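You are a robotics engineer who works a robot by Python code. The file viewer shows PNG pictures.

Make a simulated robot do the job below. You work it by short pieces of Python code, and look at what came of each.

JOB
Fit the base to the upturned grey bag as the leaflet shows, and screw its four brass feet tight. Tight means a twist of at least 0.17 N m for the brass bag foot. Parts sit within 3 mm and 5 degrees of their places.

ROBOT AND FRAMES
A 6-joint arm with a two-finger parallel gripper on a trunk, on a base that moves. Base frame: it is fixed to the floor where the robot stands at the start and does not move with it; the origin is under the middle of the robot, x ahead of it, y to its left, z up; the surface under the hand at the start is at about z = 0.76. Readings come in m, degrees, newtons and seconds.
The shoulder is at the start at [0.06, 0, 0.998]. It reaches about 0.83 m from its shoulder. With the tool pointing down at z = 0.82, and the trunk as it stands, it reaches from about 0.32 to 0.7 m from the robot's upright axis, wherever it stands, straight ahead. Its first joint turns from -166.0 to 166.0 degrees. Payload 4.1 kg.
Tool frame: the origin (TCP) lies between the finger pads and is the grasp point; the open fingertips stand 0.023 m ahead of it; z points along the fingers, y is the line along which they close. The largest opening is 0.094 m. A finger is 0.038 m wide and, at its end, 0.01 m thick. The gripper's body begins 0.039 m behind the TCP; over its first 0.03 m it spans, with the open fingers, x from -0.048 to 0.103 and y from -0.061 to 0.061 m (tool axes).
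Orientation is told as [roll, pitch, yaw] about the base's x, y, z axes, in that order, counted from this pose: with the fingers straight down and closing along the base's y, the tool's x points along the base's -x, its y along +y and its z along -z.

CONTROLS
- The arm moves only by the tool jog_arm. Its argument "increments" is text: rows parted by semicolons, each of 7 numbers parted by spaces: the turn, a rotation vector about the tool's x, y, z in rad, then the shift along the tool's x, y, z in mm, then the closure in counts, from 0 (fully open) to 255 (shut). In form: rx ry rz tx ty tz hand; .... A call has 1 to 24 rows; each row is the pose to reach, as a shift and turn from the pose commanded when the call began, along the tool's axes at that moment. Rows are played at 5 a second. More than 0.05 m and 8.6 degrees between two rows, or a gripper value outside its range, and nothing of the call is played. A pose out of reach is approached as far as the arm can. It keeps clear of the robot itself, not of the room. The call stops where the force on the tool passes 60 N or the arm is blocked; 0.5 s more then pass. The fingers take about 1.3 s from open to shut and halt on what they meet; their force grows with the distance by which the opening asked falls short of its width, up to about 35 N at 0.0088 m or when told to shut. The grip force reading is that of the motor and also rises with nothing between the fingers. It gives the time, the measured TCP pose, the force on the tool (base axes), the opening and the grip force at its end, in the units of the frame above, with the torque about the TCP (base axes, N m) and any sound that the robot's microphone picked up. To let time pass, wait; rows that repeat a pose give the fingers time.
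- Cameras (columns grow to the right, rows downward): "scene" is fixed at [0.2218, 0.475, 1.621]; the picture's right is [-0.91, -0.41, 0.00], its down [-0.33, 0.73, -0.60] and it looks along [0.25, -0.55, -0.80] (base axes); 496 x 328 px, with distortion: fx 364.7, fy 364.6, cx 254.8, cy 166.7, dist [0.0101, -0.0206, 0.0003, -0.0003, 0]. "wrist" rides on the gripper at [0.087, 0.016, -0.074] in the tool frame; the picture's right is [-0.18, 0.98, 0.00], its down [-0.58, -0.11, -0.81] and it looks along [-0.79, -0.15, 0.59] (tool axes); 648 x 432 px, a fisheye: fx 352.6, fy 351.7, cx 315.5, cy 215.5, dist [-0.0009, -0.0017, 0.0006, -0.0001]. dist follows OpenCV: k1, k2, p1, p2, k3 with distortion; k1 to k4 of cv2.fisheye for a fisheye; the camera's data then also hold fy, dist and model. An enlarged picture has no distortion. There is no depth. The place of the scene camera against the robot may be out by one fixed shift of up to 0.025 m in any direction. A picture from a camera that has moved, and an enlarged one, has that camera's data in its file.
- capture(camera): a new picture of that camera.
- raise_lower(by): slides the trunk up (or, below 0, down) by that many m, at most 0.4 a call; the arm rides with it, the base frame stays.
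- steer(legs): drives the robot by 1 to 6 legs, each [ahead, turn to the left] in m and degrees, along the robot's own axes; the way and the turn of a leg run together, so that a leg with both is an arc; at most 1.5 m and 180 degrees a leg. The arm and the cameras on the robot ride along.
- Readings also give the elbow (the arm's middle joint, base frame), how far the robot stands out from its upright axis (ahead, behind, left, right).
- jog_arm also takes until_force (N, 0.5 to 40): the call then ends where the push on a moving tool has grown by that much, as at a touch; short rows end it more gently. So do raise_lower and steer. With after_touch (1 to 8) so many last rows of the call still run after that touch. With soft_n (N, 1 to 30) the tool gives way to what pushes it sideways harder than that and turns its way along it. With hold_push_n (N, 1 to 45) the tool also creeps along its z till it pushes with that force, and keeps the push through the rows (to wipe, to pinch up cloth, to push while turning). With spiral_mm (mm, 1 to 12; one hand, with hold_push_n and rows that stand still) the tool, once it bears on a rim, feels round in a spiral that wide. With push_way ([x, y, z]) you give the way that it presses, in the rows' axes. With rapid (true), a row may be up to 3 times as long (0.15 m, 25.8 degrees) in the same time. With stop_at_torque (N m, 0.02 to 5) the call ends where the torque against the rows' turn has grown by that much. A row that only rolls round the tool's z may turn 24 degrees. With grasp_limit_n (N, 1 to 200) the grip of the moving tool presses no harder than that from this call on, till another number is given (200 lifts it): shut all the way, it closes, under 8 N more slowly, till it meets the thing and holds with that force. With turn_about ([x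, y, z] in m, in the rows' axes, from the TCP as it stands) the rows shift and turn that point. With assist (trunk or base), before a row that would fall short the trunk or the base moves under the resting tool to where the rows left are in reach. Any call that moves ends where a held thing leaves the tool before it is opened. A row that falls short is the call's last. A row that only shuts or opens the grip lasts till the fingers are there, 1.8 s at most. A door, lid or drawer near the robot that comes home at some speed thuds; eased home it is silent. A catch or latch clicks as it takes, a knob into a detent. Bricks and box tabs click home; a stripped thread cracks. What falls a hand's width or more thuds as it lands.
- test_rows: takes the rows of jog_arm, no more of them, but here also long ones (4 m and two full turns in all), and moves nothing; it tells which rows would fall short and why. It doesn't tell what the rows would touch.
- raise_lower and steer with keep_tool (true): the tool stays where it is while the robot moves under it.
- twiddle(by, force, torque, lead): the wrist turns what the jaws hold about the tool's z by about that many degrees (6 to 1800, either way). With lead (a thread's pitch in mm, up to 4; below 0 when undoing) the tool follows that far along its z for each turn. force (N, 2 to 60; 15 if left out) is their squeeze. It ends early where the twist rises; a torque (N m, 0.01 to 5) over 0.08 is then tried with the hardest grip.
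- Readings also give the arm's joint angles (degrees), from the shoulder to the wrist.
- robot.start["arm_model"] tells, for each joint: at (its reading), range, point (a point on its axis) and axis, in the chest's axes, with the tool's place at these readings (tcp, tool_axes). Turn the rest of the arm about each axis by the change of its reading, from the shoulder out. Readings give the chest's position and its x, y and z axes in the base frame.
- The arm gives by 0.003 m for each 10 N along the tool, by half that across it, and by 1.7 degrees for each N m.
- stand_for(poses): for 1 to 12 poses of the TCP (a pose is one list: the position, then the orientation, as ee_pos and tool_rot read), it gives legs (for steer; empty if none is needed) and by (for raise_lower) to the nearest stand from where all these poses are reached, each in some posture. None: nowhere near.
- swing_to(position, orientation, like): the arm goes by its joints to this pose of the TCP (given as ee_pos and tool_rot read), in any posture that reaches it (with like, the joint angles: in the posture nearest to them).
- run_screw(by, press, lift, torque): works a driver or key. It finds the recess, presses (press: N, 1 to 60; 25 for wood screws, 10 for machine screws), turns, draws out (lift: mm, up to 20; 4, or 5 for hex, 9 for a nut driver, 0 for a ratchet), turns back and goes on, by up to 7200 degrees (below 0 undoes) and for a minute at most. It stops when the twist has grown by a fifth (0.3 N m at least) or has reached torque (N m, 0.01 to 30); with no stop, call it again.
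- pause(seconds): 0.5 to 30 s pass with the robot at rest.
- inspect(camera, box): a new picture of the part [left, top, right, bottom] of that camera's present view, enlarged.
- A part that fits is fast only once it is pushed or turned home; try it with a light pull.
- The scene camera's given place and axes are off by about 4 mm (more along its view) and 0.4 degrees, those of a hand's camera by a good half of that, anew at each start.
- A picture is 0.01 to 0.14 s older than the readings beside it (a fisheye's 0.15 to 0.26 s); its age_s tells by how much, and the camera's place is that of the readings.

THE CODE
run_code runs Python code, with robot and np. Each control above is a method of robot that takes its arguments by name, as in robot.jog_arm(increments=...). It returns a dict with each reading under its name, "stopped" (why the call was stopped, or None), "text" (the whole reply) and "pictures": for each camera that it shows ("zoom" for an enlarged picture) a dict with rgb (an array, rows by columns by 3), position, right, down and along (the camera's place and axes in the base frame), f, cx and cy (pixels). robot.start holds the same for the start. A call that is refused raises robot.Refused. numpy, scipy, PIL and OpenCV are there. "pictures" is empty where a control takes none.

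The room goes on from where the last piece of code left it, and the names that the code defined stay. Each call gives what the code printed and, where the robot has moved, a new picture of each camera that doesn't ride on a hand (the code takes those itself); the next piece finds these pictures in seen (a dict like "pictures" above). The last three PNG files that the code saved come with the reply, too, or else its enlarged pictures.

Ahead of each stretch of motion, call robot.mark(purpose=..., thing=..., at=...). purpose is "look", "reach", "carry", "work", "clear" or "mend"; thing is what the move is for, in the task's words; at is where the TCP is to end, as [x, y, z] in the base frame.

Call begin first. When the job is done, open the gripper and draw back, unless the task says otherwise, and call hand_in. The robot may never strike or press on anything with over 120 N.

Request:
begin()

```text
The code runs in /workdir/runs/start0.
clock: 0.0
ee_pos: [0.3947, -0.1705, 1.0878]
tool_rot: [-0.1, 0.0, 0.0]
ft_force: [0.3, -0.1, 0.0]
wrist_torque: [-0.01, 0.03, 0.0]
gripper_width: 0.094
grasp_force: 0.1
joint angles: [27.0, 0.6, 0.0, 103.0, 0.0, 76.4, -27.0]
elbow: [0.0955, -0.0174, 1.3118]
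trunk travel left (down, up): [-0.428, 0.162]
robot x, y, heading: [0.0027, -0.0008, 0.1]
stands out: [0.445, 0.255, 0.276, 0.268]
chest position: [0.0005, 0.0002, 0.9977]
chest axes: [[1.0, 0.0, 0.0], [0.0, 1.0, 0.0], [0.0, 0.0, 1.0]]
at 0 s; pictures: scene
```

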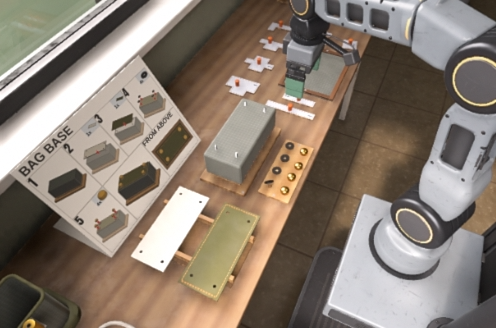

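```python
from PIL import Image
import json
print(robot.start.keys())
print({k:v for k,v in robot.start.items() if k not in ('pictures',)})
def save(p,name,scale=1):
    im=Image.fromarray(p['rgb'])
    if scale!=1: im=im.resize((int(im.width*scale),int(im.height*scale)),Image.LANCZOS)
    im.save(name)
r=robot.inspect(camera='scene',box=[0,50,210,260]); z1=r['pictures']['zoom']; save(z1,'a.png'); print(z1['rgb'].shape,{k:v for k,v in z1.items() if k!='rgb'})
r=robot.inspect(camera='scene',box=[180,80,330,220]); z2=r['pictures']['zoom']; save(z2,'b.png')
r=robot.capture(camera='wrist'); w0=r['pictures']['wrist']; save(w0,'c.png',1.5); print({k:v for k,v in w0.items() if k!='rgb'})
```

```text
dict_keys(['stopped', 'text', 'clock', 'ee_pos', 'tool_rot', 'ft_force', 'wrist_torque', 'gripper_width', 'grasp_force', 'joint angles', 'elbow', 'trunk travel left (down, up)', 'robot x, y, heading', 'stands out', 'chest position', 'chest axes', 'pictures', 'arm_model'])
{'stopped': None, 'text': 'clock: 0.0\nee_pos: [0.3947, -0.1705, 1.0878]\ntool_rot: [-0.1, 0.0, 0.0]\nft_force: [0.3, -0.1, 0.0]\nwrist_torque: [-0.01, 0.03, 0.0]\ngripper_width: 0.094\ngrasp_force: 0.1\njoint angles: [27.0, 0.6, 0.0, 103.0, 0.0, 76.4, -27.0]\nelbow: [0.0955, -0.0174, 1.3118]\ntrunk travel left (down, up): [-0.428, 0.162]\nrobot x, y, heading: [0.0027, -0.0008, 0.1]\nstands out: [0.445, 0.255, 0.276, 0.268]\nchest position: [0.0005, 0.0002, 0.9977]\nchest axes: [[1.0, 0.0, 0.0], [0.0, 1.0, 0.0], [0.0, 0.0, 1.0]]', 'clock': 0.0, 'ee_pos': [0.3947, -0.1705, 1.0878], 'tool_rot': [-0.1, 0.0, 0.0], 'ft_force': [0.3, -0.1, 0.0], 'wrist_torque': [-0.01, 0.03, 0.0], 'gripper_width': 0.094, 'grasp_force': 0.1, 'joint angles': [27.0, 0.6, 0.0, 103.0, 0.0, 76.4, -27.0], 'elbow': [0.0955, -0.0174, 1.3118], 'trunk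 travel left (down, up)': [-0.428, 0.162], 'robot x, y, heading': [0.0027, -0.0008, 0.1], 'stands out': [0.445, 0.255, 0.276, 0.268], 'chest position': [0.0005, 0.0002, 0.9977], 'chest axes': [[1.0, 0.0, 0.0], [0.0, 1.0, 0.0], [0.0, 0.0, 1.0]], 'arm_model': {'at': [27.01, 0.64, 0.0, 102.97, 0.0, 76.39, -27.01], 'range': [[-164.0, 164.0], [-84.0, 118.0], [0.0, 0.0], [2.0, 147.0], [-164.0, 164.0], [-115.0, 115.0], [-172.0, 172.0]], 'point': [[0.06, 0.0, -0.1608], [0.06, 0.0, 0.0001], [0.0609, -0.0005, 0.0937], [0.0954, -0.0181, 0.3118], [0.1963, -0.0695, 0.3217], [0.3947, -0.1706, 0.2677], [0.3947, -0.1706, 0.1977]], 'axis': [[0.0, 0.0, -1.0], [0.4541, 0.891, 0.0], [0.0, 0.0, 0.0], [0.4541, 0.891, 0.0], [0.8659, -0.4413, -0.2354], [0.4541, 0.891, 0.0], [0.0, 0.0, -1.0]], 'slides': [False, False, False, False, False, False, False], 'tcp': [0.3947, -0.1706, 0.0907], 'tool_axes': [[-1.0, 0.0, 0.0], [0.0, 1.0, 0.0], [0.0, 0.0, -1.0]]}}
(324, 496, 3) {'position': array([0.2218, 0.475 , 1.621 ]), 'right': array([-0.91  , -0.4146,  0.    ]), 'down': array([-0.3314,  0.7272, -0.6011]), 'along': array([ 0.2493, -0.547 , -0.7992]), 'f': 562.8, 'cx': 394.9, 'cy': 180.3, 'age_s': 0.064}
{'position': array([ 0.3073, -0.1546,  1.1615]), 'right': array([ 0.1842,  0.9829, -0.0014]), 'down': array([ 0.581 , -0.1078,  0.8067]), 'along': array([ 0.7928, -0.1494, -0.5909]), 'f': 352.6, 'cx': 315.5, 'cy': 215.5, 'fy': 351.7, 'dist': array([-0.0009, -0.0017,  0.0006, -0.0001]), 'model': 'fisheye', 'age_s': 0.209}
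at 0 s; pictures: a.png, b.png, c.png
```

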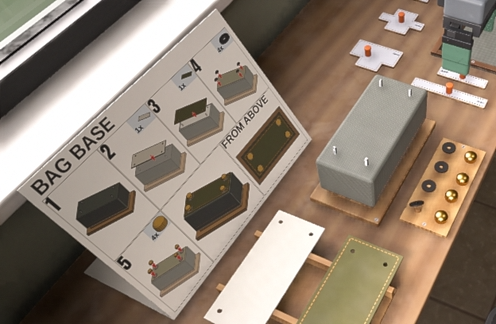

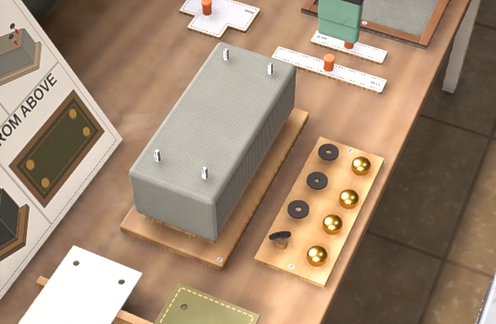

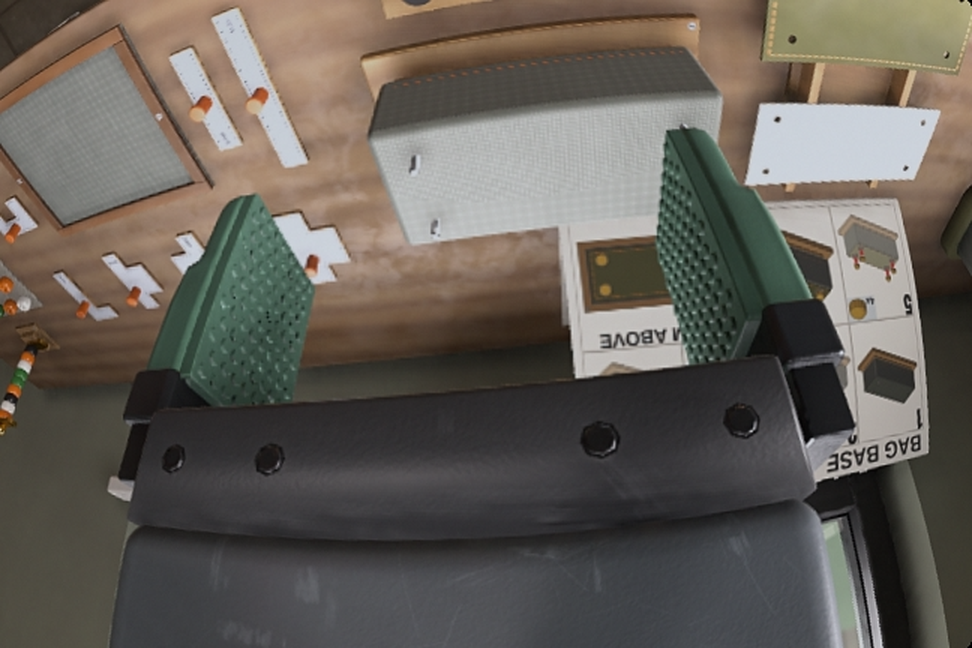

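```python
def zoom(cam,box,name=None,scale=2):
    r=robot.inspect(camera=cam,box=list(box)); p=r['pictures']['zoom']
    if name: save(p,name,scale)
    return p
za=zoom('scene',[70,85,175,155],'a.png',2.2)
zb=zoom('scene',[30,130,135,205],'b.png',2.2)
zc=zoom('scene',[70,150,185,245],'c.png',2.2)
```

```text
at 0 s; pictures: a.png, b.png, c.png
```

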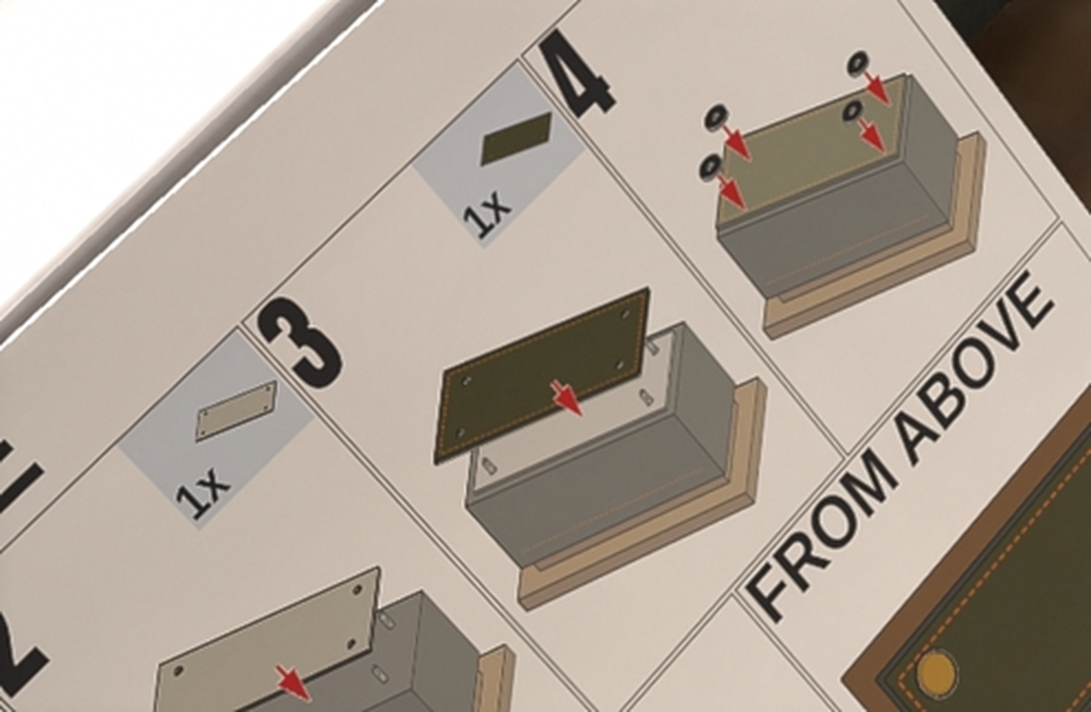

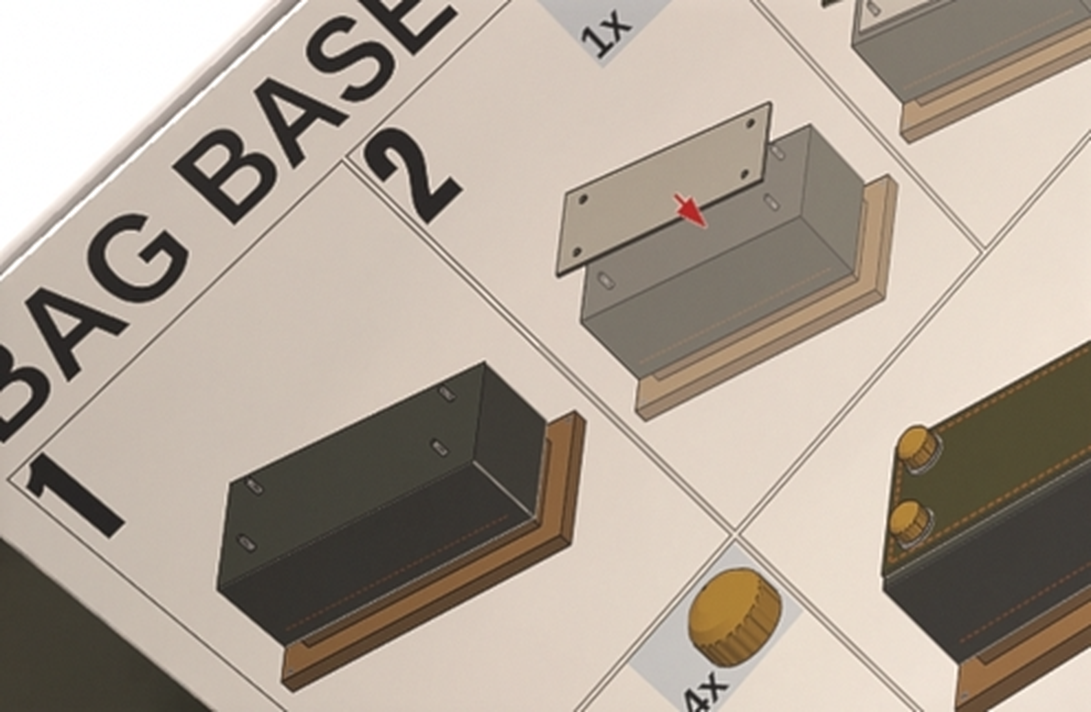

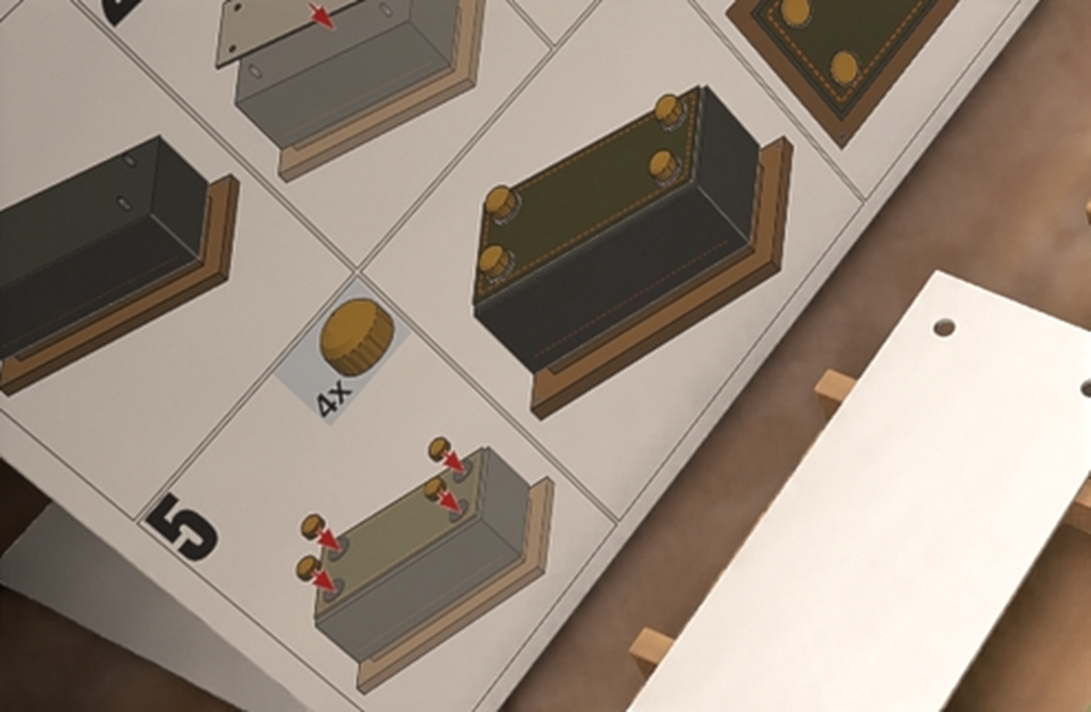

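```python
zp=zoom('scene',[245,135,325,207],'a.png',2.4)
zq=zoom('scene',[120,180,270,305],'b.png',2.4)
zr=zoom('scene',[190,92,290,195],'c.png',2.4)
```

```text
at 0 s; pictures: a.png, b.png, c.png
```

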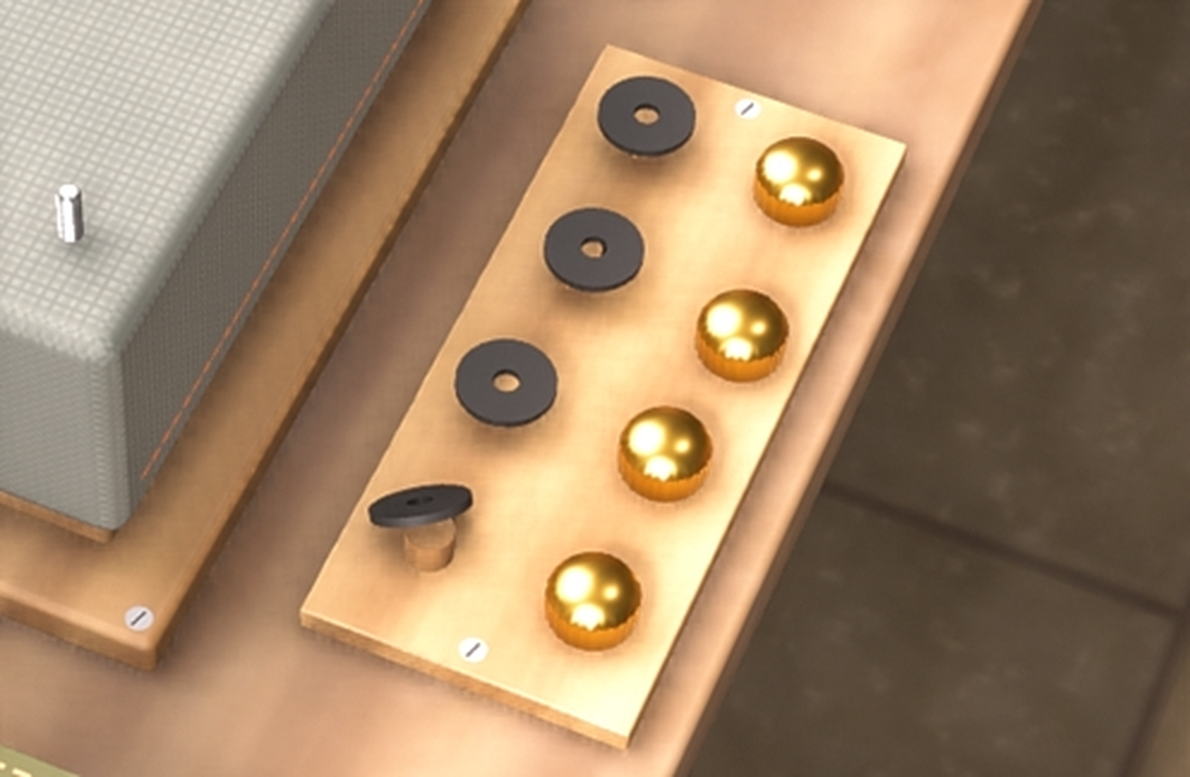

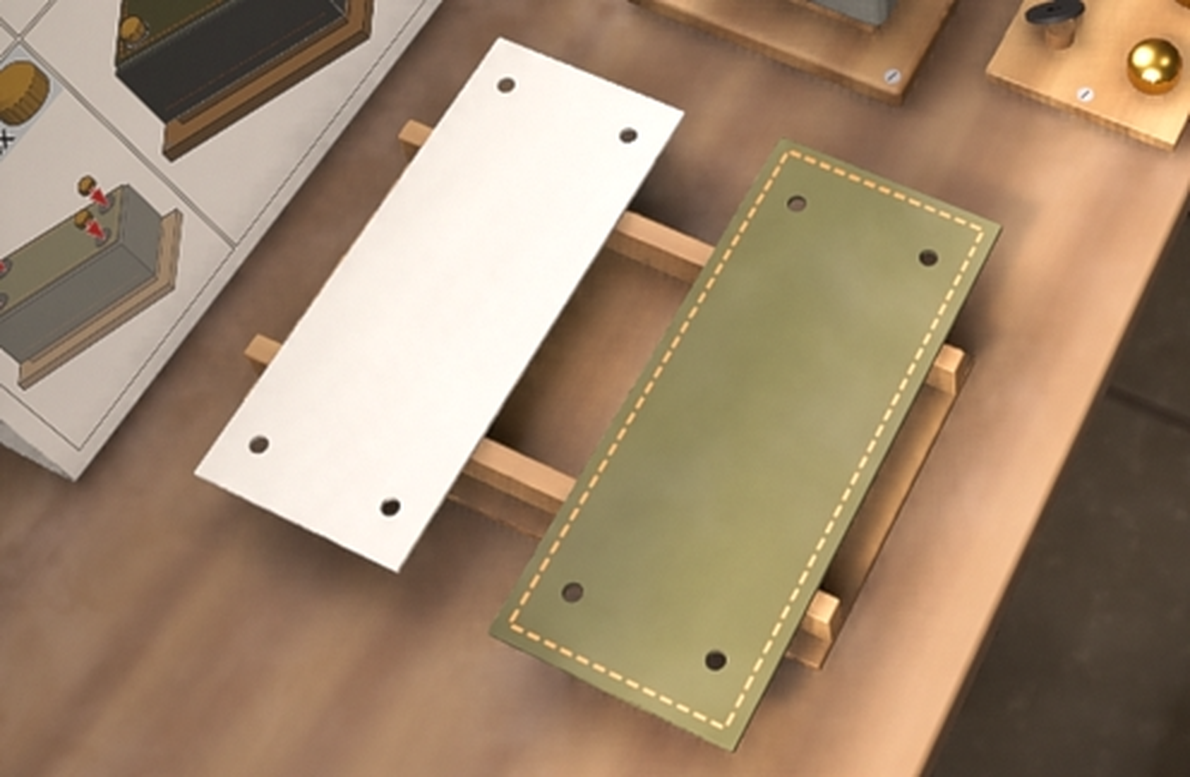

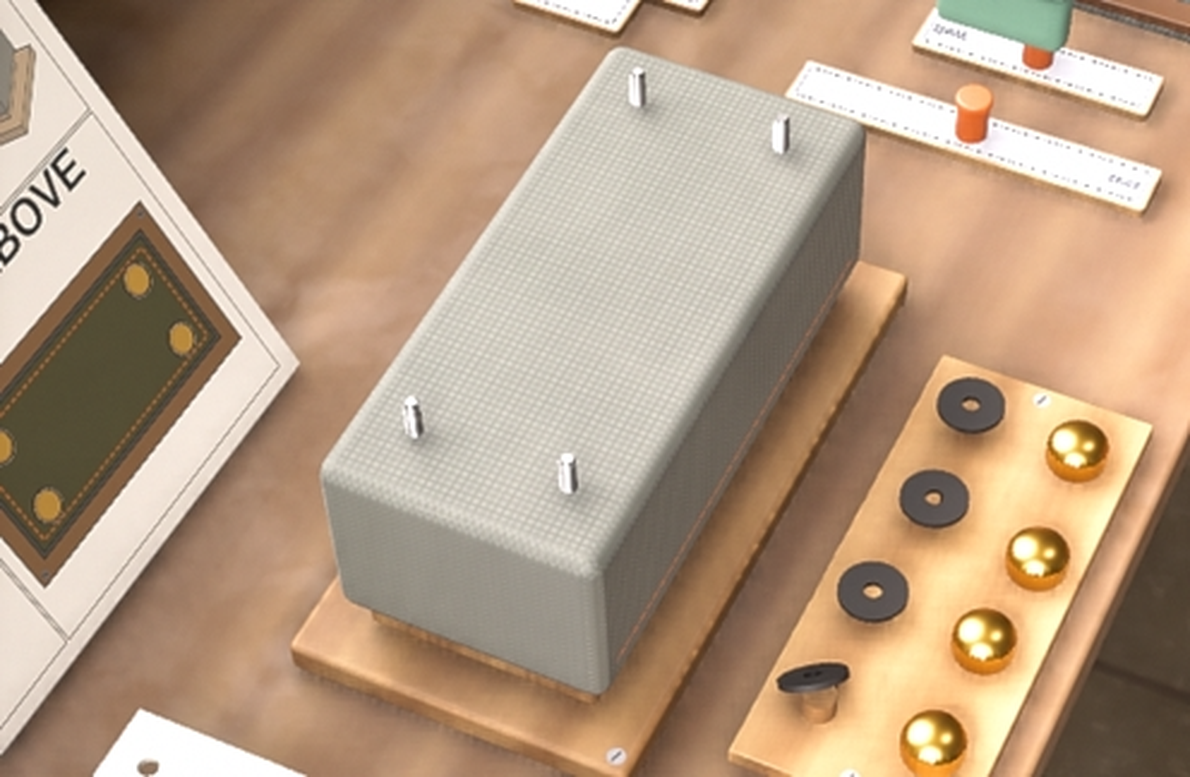

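```python
zw=zoom('scene',[255,168,295,198],'a.png',2.4)
print({k:v for k,v in zw.items() if k!='rgb'},zw['rgb'].shape)
zw2=zoom('wrist',[220,0,500,180],'b.png',2)
zw3=zoom('wrist',[470,0,648,140],'c.png',2)
print({k:v for k,v in zw2.items() if k!='rgb'},zw2['rgb'].shape)
```

```text
{'position': array([0.2218, 0.475 , 1.621 ]), 'right': array([-0.91  , -0.4146,  0.    ]), 'down': array([-0.3314,  0.7272, -0.6011]), 'along': array([ 0.2493, -0.547 , -0.7992]), 'f': 3939.7, 'cx': 29.9, 'cy': -14.3, 'age_s': 0.064} (324, 496, 3)
{'position': array([ 0.3073, -0.1546,  1.1615]), 'right': array([ 0.1842,  0.9829, -0.0014]), 'down': array([ 0.581 , -0.1078,  0.8067]), 'along': array([ 0.7928, -0.1494, -0.5909]), 'f': 649.2, 'cx': 207.8, 'cy': 614.5, 'age_s': 0.209} (648, 648, 3)
at 0 s; pictures: a.png, b.png, c.png
```

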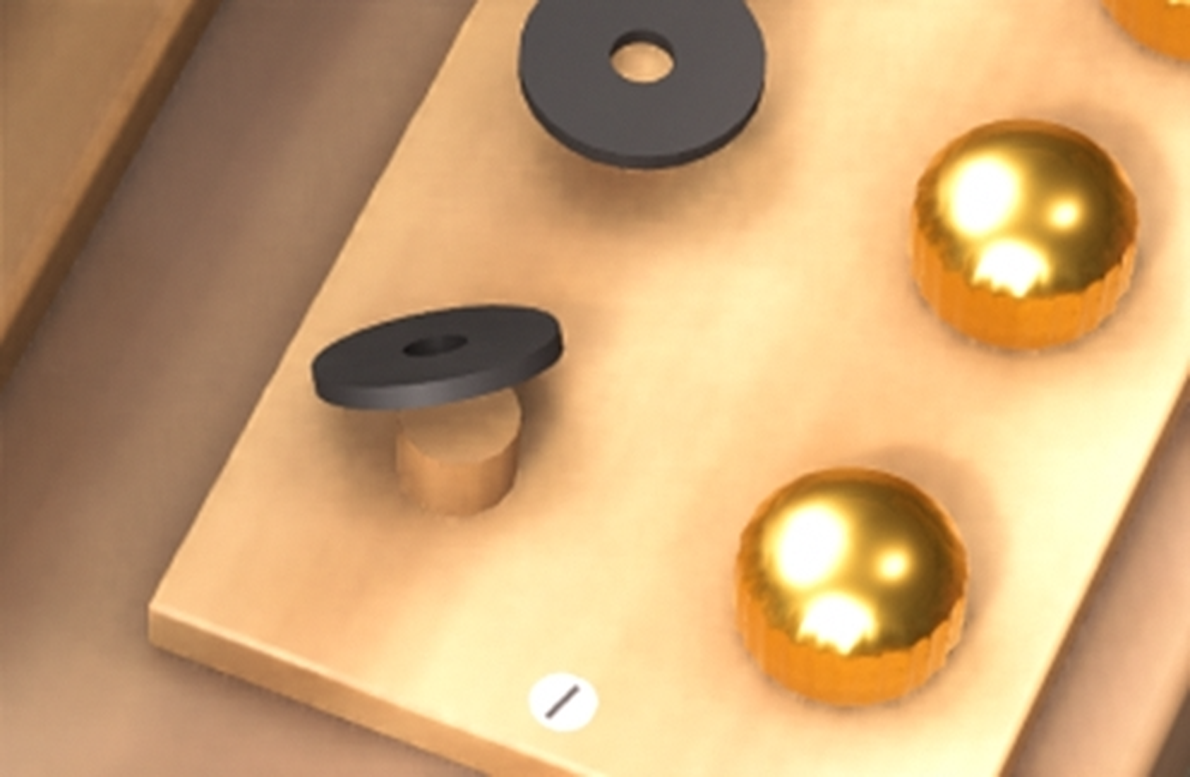

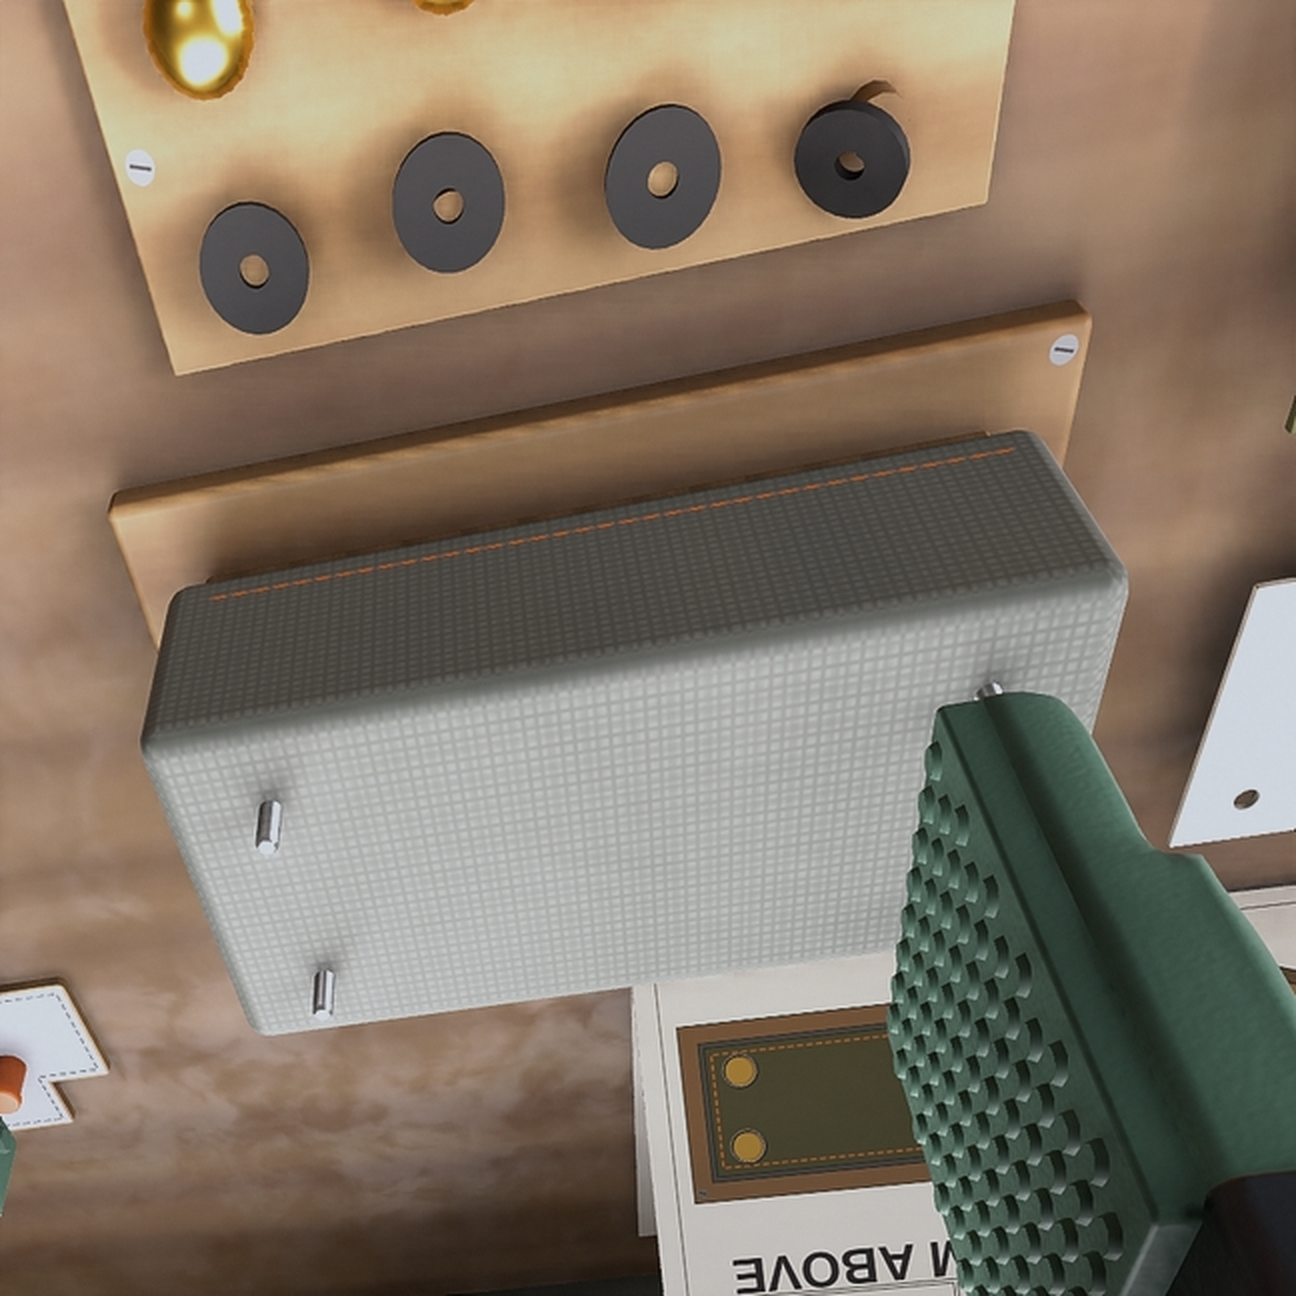

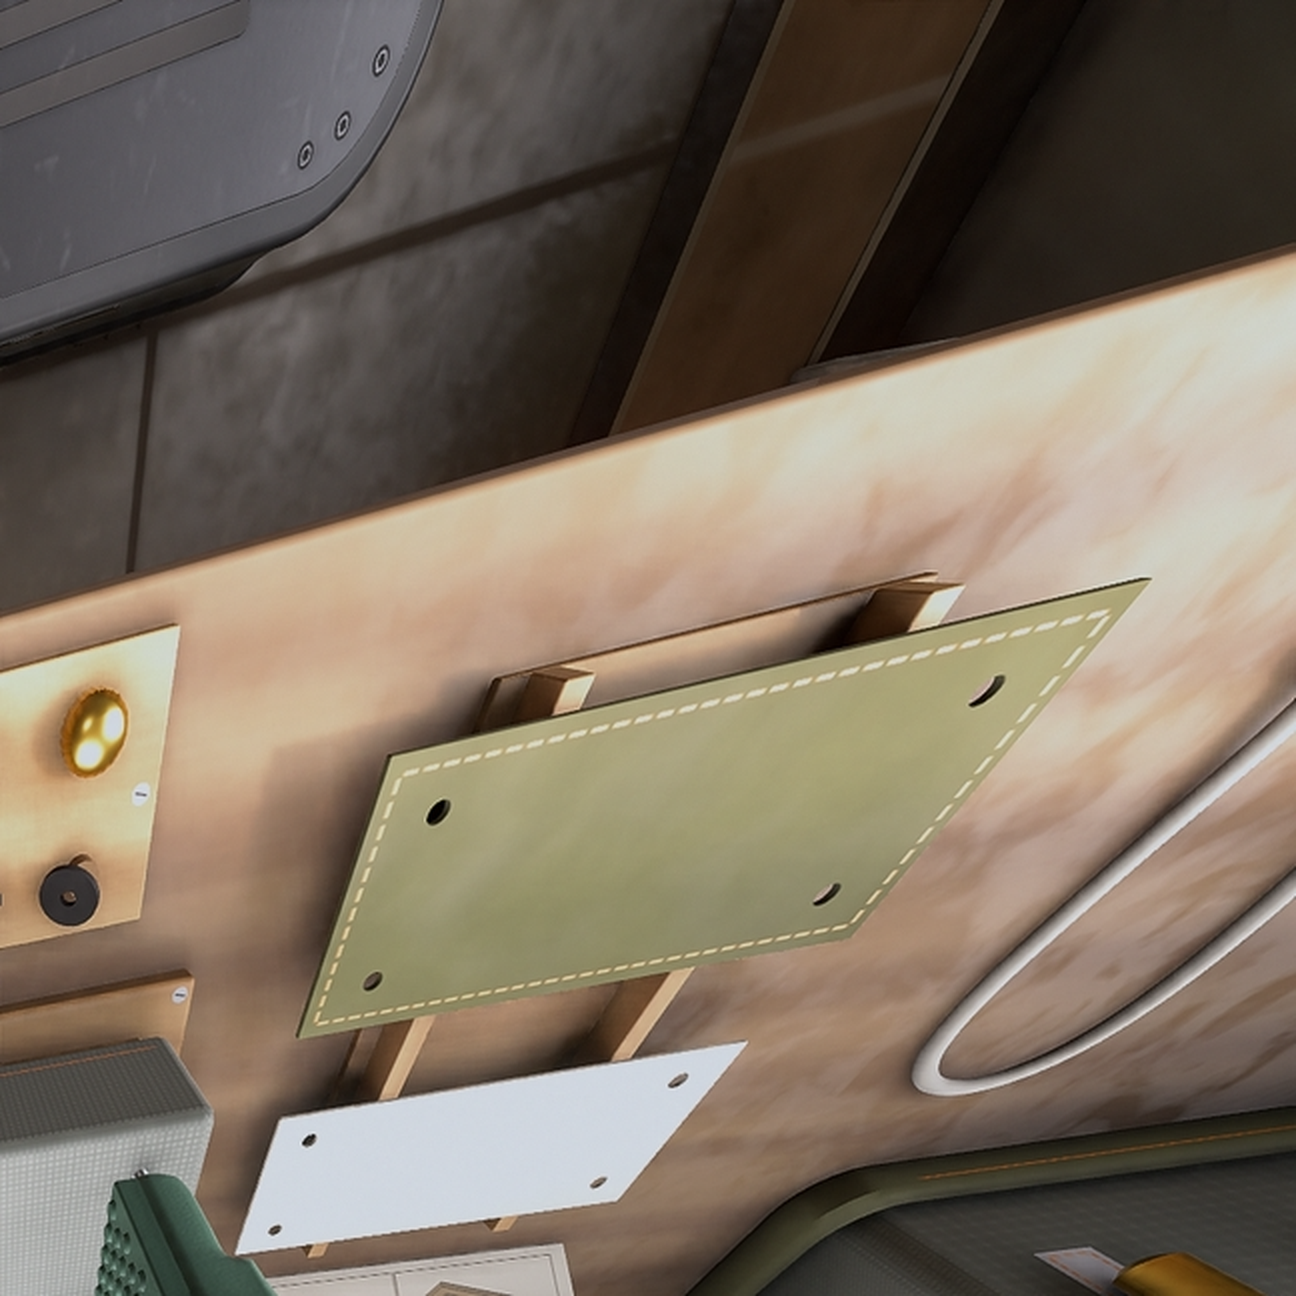

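```python
import cv2
from scipy.spatial.transform import Rotation as Rot
from scipy.optimize import least_squares
np.set_printoptions(precision=4,suppress=True,linewidth=160)
def camR(p): return np.array([p['right'],p['down'],p['along']]).T
def ray(p,u,v,s=1):
    # u,v in picture scaled by s
    u=(u+.5)/s-.5; v=(v+.5)/s-.5
    if p.get('model')=='fisheye':
        K=np.array([[p['f'],0,p['cx']],[0,p['fy'],p['cy']],[0,0,1]])
        x=(u-p['cx'])/p['f']; y=(v-p['cy'])/p['fy']; td=np.hypot(x,y); t=td; k=p['dist']
        for _ in range(10): t=td/(1+k[0]*t**2+k[1]*t**4+k[2]*t**6+k[3]*t**8)
        d=np.array([np.sin(t)*x/max(td,1e-9),np.sin(t)*y/max(td,1e-9),np.cos(t)])
    else:
        d=np.array([(u-p['cx'])/p['f'],(v-p['cy'])/p.get('fy',p['f']),1.])
    d=camR(p)@d
    return np.array(p['position']),d/np.linalg.norm(d)
def proj(p,X):
    c=camR(p).T@(np.array(X)-p['position'])
    if p.get('model')=='fisheye':
        r=np.hypot(c[0],c[1]); t=np.arctan2(r,c[2]); k=p['dist']; td=t*(1+k[0]*t**2+k[1]*t**4+k[2]*t**6+k[3]*t**8)
        return np.array([p['cx']+p['f']*td*c[0]/r,p['cy']+p['fy']*td*c[1]/r])
    return np.array([p['cx']+p['f']*c[0]/c[2],p['cy']+p.get('fy',p['f'])*c[1]/c[2]])
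def tri(rays):
    A=np.zeros((3,3));b=np.zeros(3)
    for o,d in rays:
        M=np.eye(3)-np.outer(d,d);A+=M;b+=M@o
    X=np.linalg.solve(A,b)
    return X,[round(1000*np.linalg.norm(np.cross(X-o,d)),1) for o,d in rays]
def onz(r,z): o,d=r; return o+d*(z-o[2])/d[2]
pairs={
 'W1':((zq,506,85,2.4),(zw3,275,1229,2)),
 'W2':((zq,628,135,2.4),(zw3,309,1140,2)),
 'W3':((zq,390,507,2.4),(zw3,678,1080,2)),
 'W4':((zq,259,444,2.4),(zw3,598,1183,2)),
 'G1':((zq,796,203,2.4),(zw3,372,981,2)),
 'G2':((zq,928,258,2.4),(zw3,438,812,2)),
 'G3':((zq,716,660,2.4),(zw3,987,691,2)),
 'G4':((zq,572,592,2.4),(zw3,826,894,2)),
 'S1top':((zr,638,73,2.4),(zw2,322,1012,2)),
 'S2top':((zr,781,120,2.4),(zw2,267,847,2)),
 'wa1':((zp,646,114,2.4),(zw2,254,270,2)),
 'wa2':((zp,594,247,2.4),(zw2,448,204,2)),
 'wa3':((zp,506,380,2.4),(zw2,662,178,2)),
 'wa4':((zp,420,500,2.4),(zw2,850,164,2)),
 'scr1':((zp,748,108,2.4),(zw2,140,168,2)),
 'scr2':((zp,473,650,2.4),(zw3,141,795,2)),
 'scrB':((zp,139,618,2.4),(zw2,1064,349,2)),
}
for k,(a,b) in pairs.items(): print(k,*tri([ray(*a),ray(*b)]))
```

```text
W1 [0.625  0.0708 0.7848] [np.float64(3.0), np.float64(3.0)]
W2 [0.564  0.0708 0.785 ] [np.float64(2.9), np.float64(2.9)]
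W3 [0.5647 0.254  0.7841] [np.float64(2.9), np.float64(2.9)]
W4 [0.6257 0.2537 0.7846] [np.float64(2.7), np.float64(2.7)]
G1 [0.4827 0.071  0.7866] [np.float64(2.9), np.float64(2.9)]
G2 [0.4216 0.0713 0.7869] [np.float64(2.6), np.float64(2.6)]
G3 [0.4223 0.2541 0.7859] [np.float64(2.4), np.float64(2.4)]
G4 [0.4835 0.254  0.7854] [np.float64(2.8), np.float64(2.8)]
S1top [ 0.5735 -0.2343  0.8817] [np.float64(2.6), np.float64(2.6)]
S2top [ 0.5126 -0.2336  0.8821] [np.float64(2.4), np.float64(2.4)]
wa1 [ 0.4193 -0.2168  0.7796] [np.float64(2.3), np.float64(2.3)]
wa2 [ 0.4151 -0.1672  0.779 ] [np.float64(2.3), np.float64(2.3)]
wa3 [ 0.4199 -0.1164  0.778 ] [np.float64(2.4), np.float64(2.4)]
wa4 [ 0.4259 -0.0724  0.7763] [np.float64(2.4), np.float64(2.4)]
scr1 [ 0.3967 -0.2395  0.7695] [np.float64(1.9), np.float64(1.9)]
scr2 [ 0.3982 -0.0425  0.7653] [np.float64(2.0), np.float64(2.0)]
scrB [ 0.4784 -0.0123  0.7704] [np.float64(2.4), np.float64(2.4)]
at 0 s; pictures: none, as the robot has not moved
```

```python
for nm,pts,z in [('white',[(500,37),(685,112),(398,572),(194,471)],.785),('green',[(781,139),(1002,226),(735,750),(489,633)],.786),
                 ('Wholes',[(506,85),(628,135),(390,507),(259,444)],.785),('Gholes',[(796,203),(928,258),(716,660),(572,592)],.786)]:
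    P=np.array([onz(ray(zq,u,v,2.4),z) for u,v in pts]); print(nm,P,np.linalg.norm(P-np.roll(P,-1,0),axis=1))
P=np.array([onz(ray(zr,u,v,2.4),.882) for u,v in [(638,73),(781,120),(568,458),(412,401)]]);print('studs',P,np.linalg.norm(P-np.roll(P,-1,0),axis=1))
P=np.array([onz(ray(zr,u,v,2.4),.865) for u,v in [(638,104),(781,150),(569,489),(415,434)]]);print('studs base',P,np.linalg.norm(P-np.roll(P,-1,0),axis=1))
P=np.array([onz(ray(zr,u,v,2.4),.862) for u,v in [(615,42),(868,122),(603,575),(318,468)]]);print('bag',P,np.linalg.norm(P-np.roll(P,-1,0),axis=1))
for nm,pts,z in [('white',[(236,1255),(279,1118),(747,1041),(620,1201)],.785),('green',[(298,1037),(387,757),(1151,578),(851,938)],.786)]:
    P=np.array([onz(ray(zw3,u,v,2),z) for u,v in pts]); print(nm,P,np.linalg.norm(P-np.roll(P,-1,0),axis=1))
# rails
for u,v in [(400,130),(412,120),(246,348),(257,334),(965,349),(955,367),(840,598),(829,621)]: print(onz(ray(zq,u,v,2.4),.783))
```

```text
white [[0.6437 0.0489 0.785 ]
 [0.5504 0.0492 0.785 ]
 [0.5504 0.274  0.785 ]
 [0.6449 0.2726 0.785 ]] [0.0934 0.2248 0.0945 0.2238]
green [[0.506  0.0446 0.786 ]
 [0.4027 0.044  0.786 ]
 [0.4031 0.2798 0.786 ]
 [0.5064 0.28   0.786 ]] [0.1033 0.2358 0.1033 0.2353]
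Wholes [[0.6281 0.0694 0.785 ]
 [0.567  0.0696 0.785 ]
 [0.5674 0.2534 0.785 ]
 [0.6284 0.2528 0.785 ]] [0.061  0.1839 0.061  0.1834]
Gholes [[0.4859 0.0699 0.786 ]
 [0.4244 0.0704 0.786 ]
 [0.4248 0.2539 0.786 ]
 [0.4862 0.2537 0.786 ]] [0.0615 0.1835 0.0614 0.1838]
studs [[ 0.5758 -0.2368  0.882 ]
 [ 0.515  -0.236   0.882 ]
 [ 0.5154 -0.0529  0.882 ]
 [ 0.5767 -0.0533  0.882 ]] [0.0608 0.1831 0.0613 0.1834]
studs base [[ 0.5764 -0.2372  0.865 ]
 [ 0.5151 -0.2372  0.865 ]
 [ 0.5156 -0.0526  0.865 ]
 [ 0.5766 -0.0523  0.865 ]] [0.0613 0.1845 0.061  0.1849]
bag [[ 0.6015 -0.2685  0.862 ]
 [ 0.4914 -0.2683  0.862 ]
 [ 0.4895 -0.0257  0.862 ]
 [ 0.6019 -0.0264  0.862 ]] [0.1101 0.2427 0.1124 0.2421]
white [[0.6382 0.0514 0.785 ]
 [0.5437 0.0495 0.785 ]
 [0.5448 0.2717 0.785 ]
 [0.6386 0.2744 0.785 ]] [0.0945 0.2222 0.0938 0.2229]
green [[0.5001 0.0449 0.786 ]
 [0.3979 0.0439 0.786 ]
 [0.3985 0.2785 0.786 ]
 [0.5014 0.2793 0.786 ]] [0.1021 0.2346 0.1029 0.2345]
[0.6585 0.1071 0.783 ]
[0.6566 0.1007 0.783 ]
[0.6583 0.2201 0.783 ]
[0.6579 0.2131 0.783 ]
[0.394  0.1002 0.783 ]
[0.3944 0.109  0.783 ]
[0.3942 0.213  0.783 ]
[0.394  0.2226 0.783 ]
at 0 s; pictures: none, as the robot has not moved
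```

```python
S0=robot.start['pictures']['scene']
print({k:v for k,v in S0.items() if k!='rgb'})
g1=zoom('scene',[255,0,375,110],'a.png',2.4)
g2=zoom('scene',[270,48,330,102],'b.png',2.4)
g3=zoom('wrist',[60,60,600,330],'c.png',2)
```

```text
{'position': array([0.2218, 0.475 , 1.621 ]), 'right': array([-0.91  , -0.4146,  0.    ]), 'down': array([-0.3314,  0.7272, -0.6011]), 'along': array([ 0.2493, -0.547 , -0.7992]), 'f': 364.7, 'cx': 254.8, 'cy': 166.7, 'fy': 364.6, 'dist': array([ 0.0101, -0.0206,  0.0003, -0.0003,  0.    ]), 'model': 'radial', 'age_s': 0.064}
at 0 s; pictures: a.png, b.png, c.png
```

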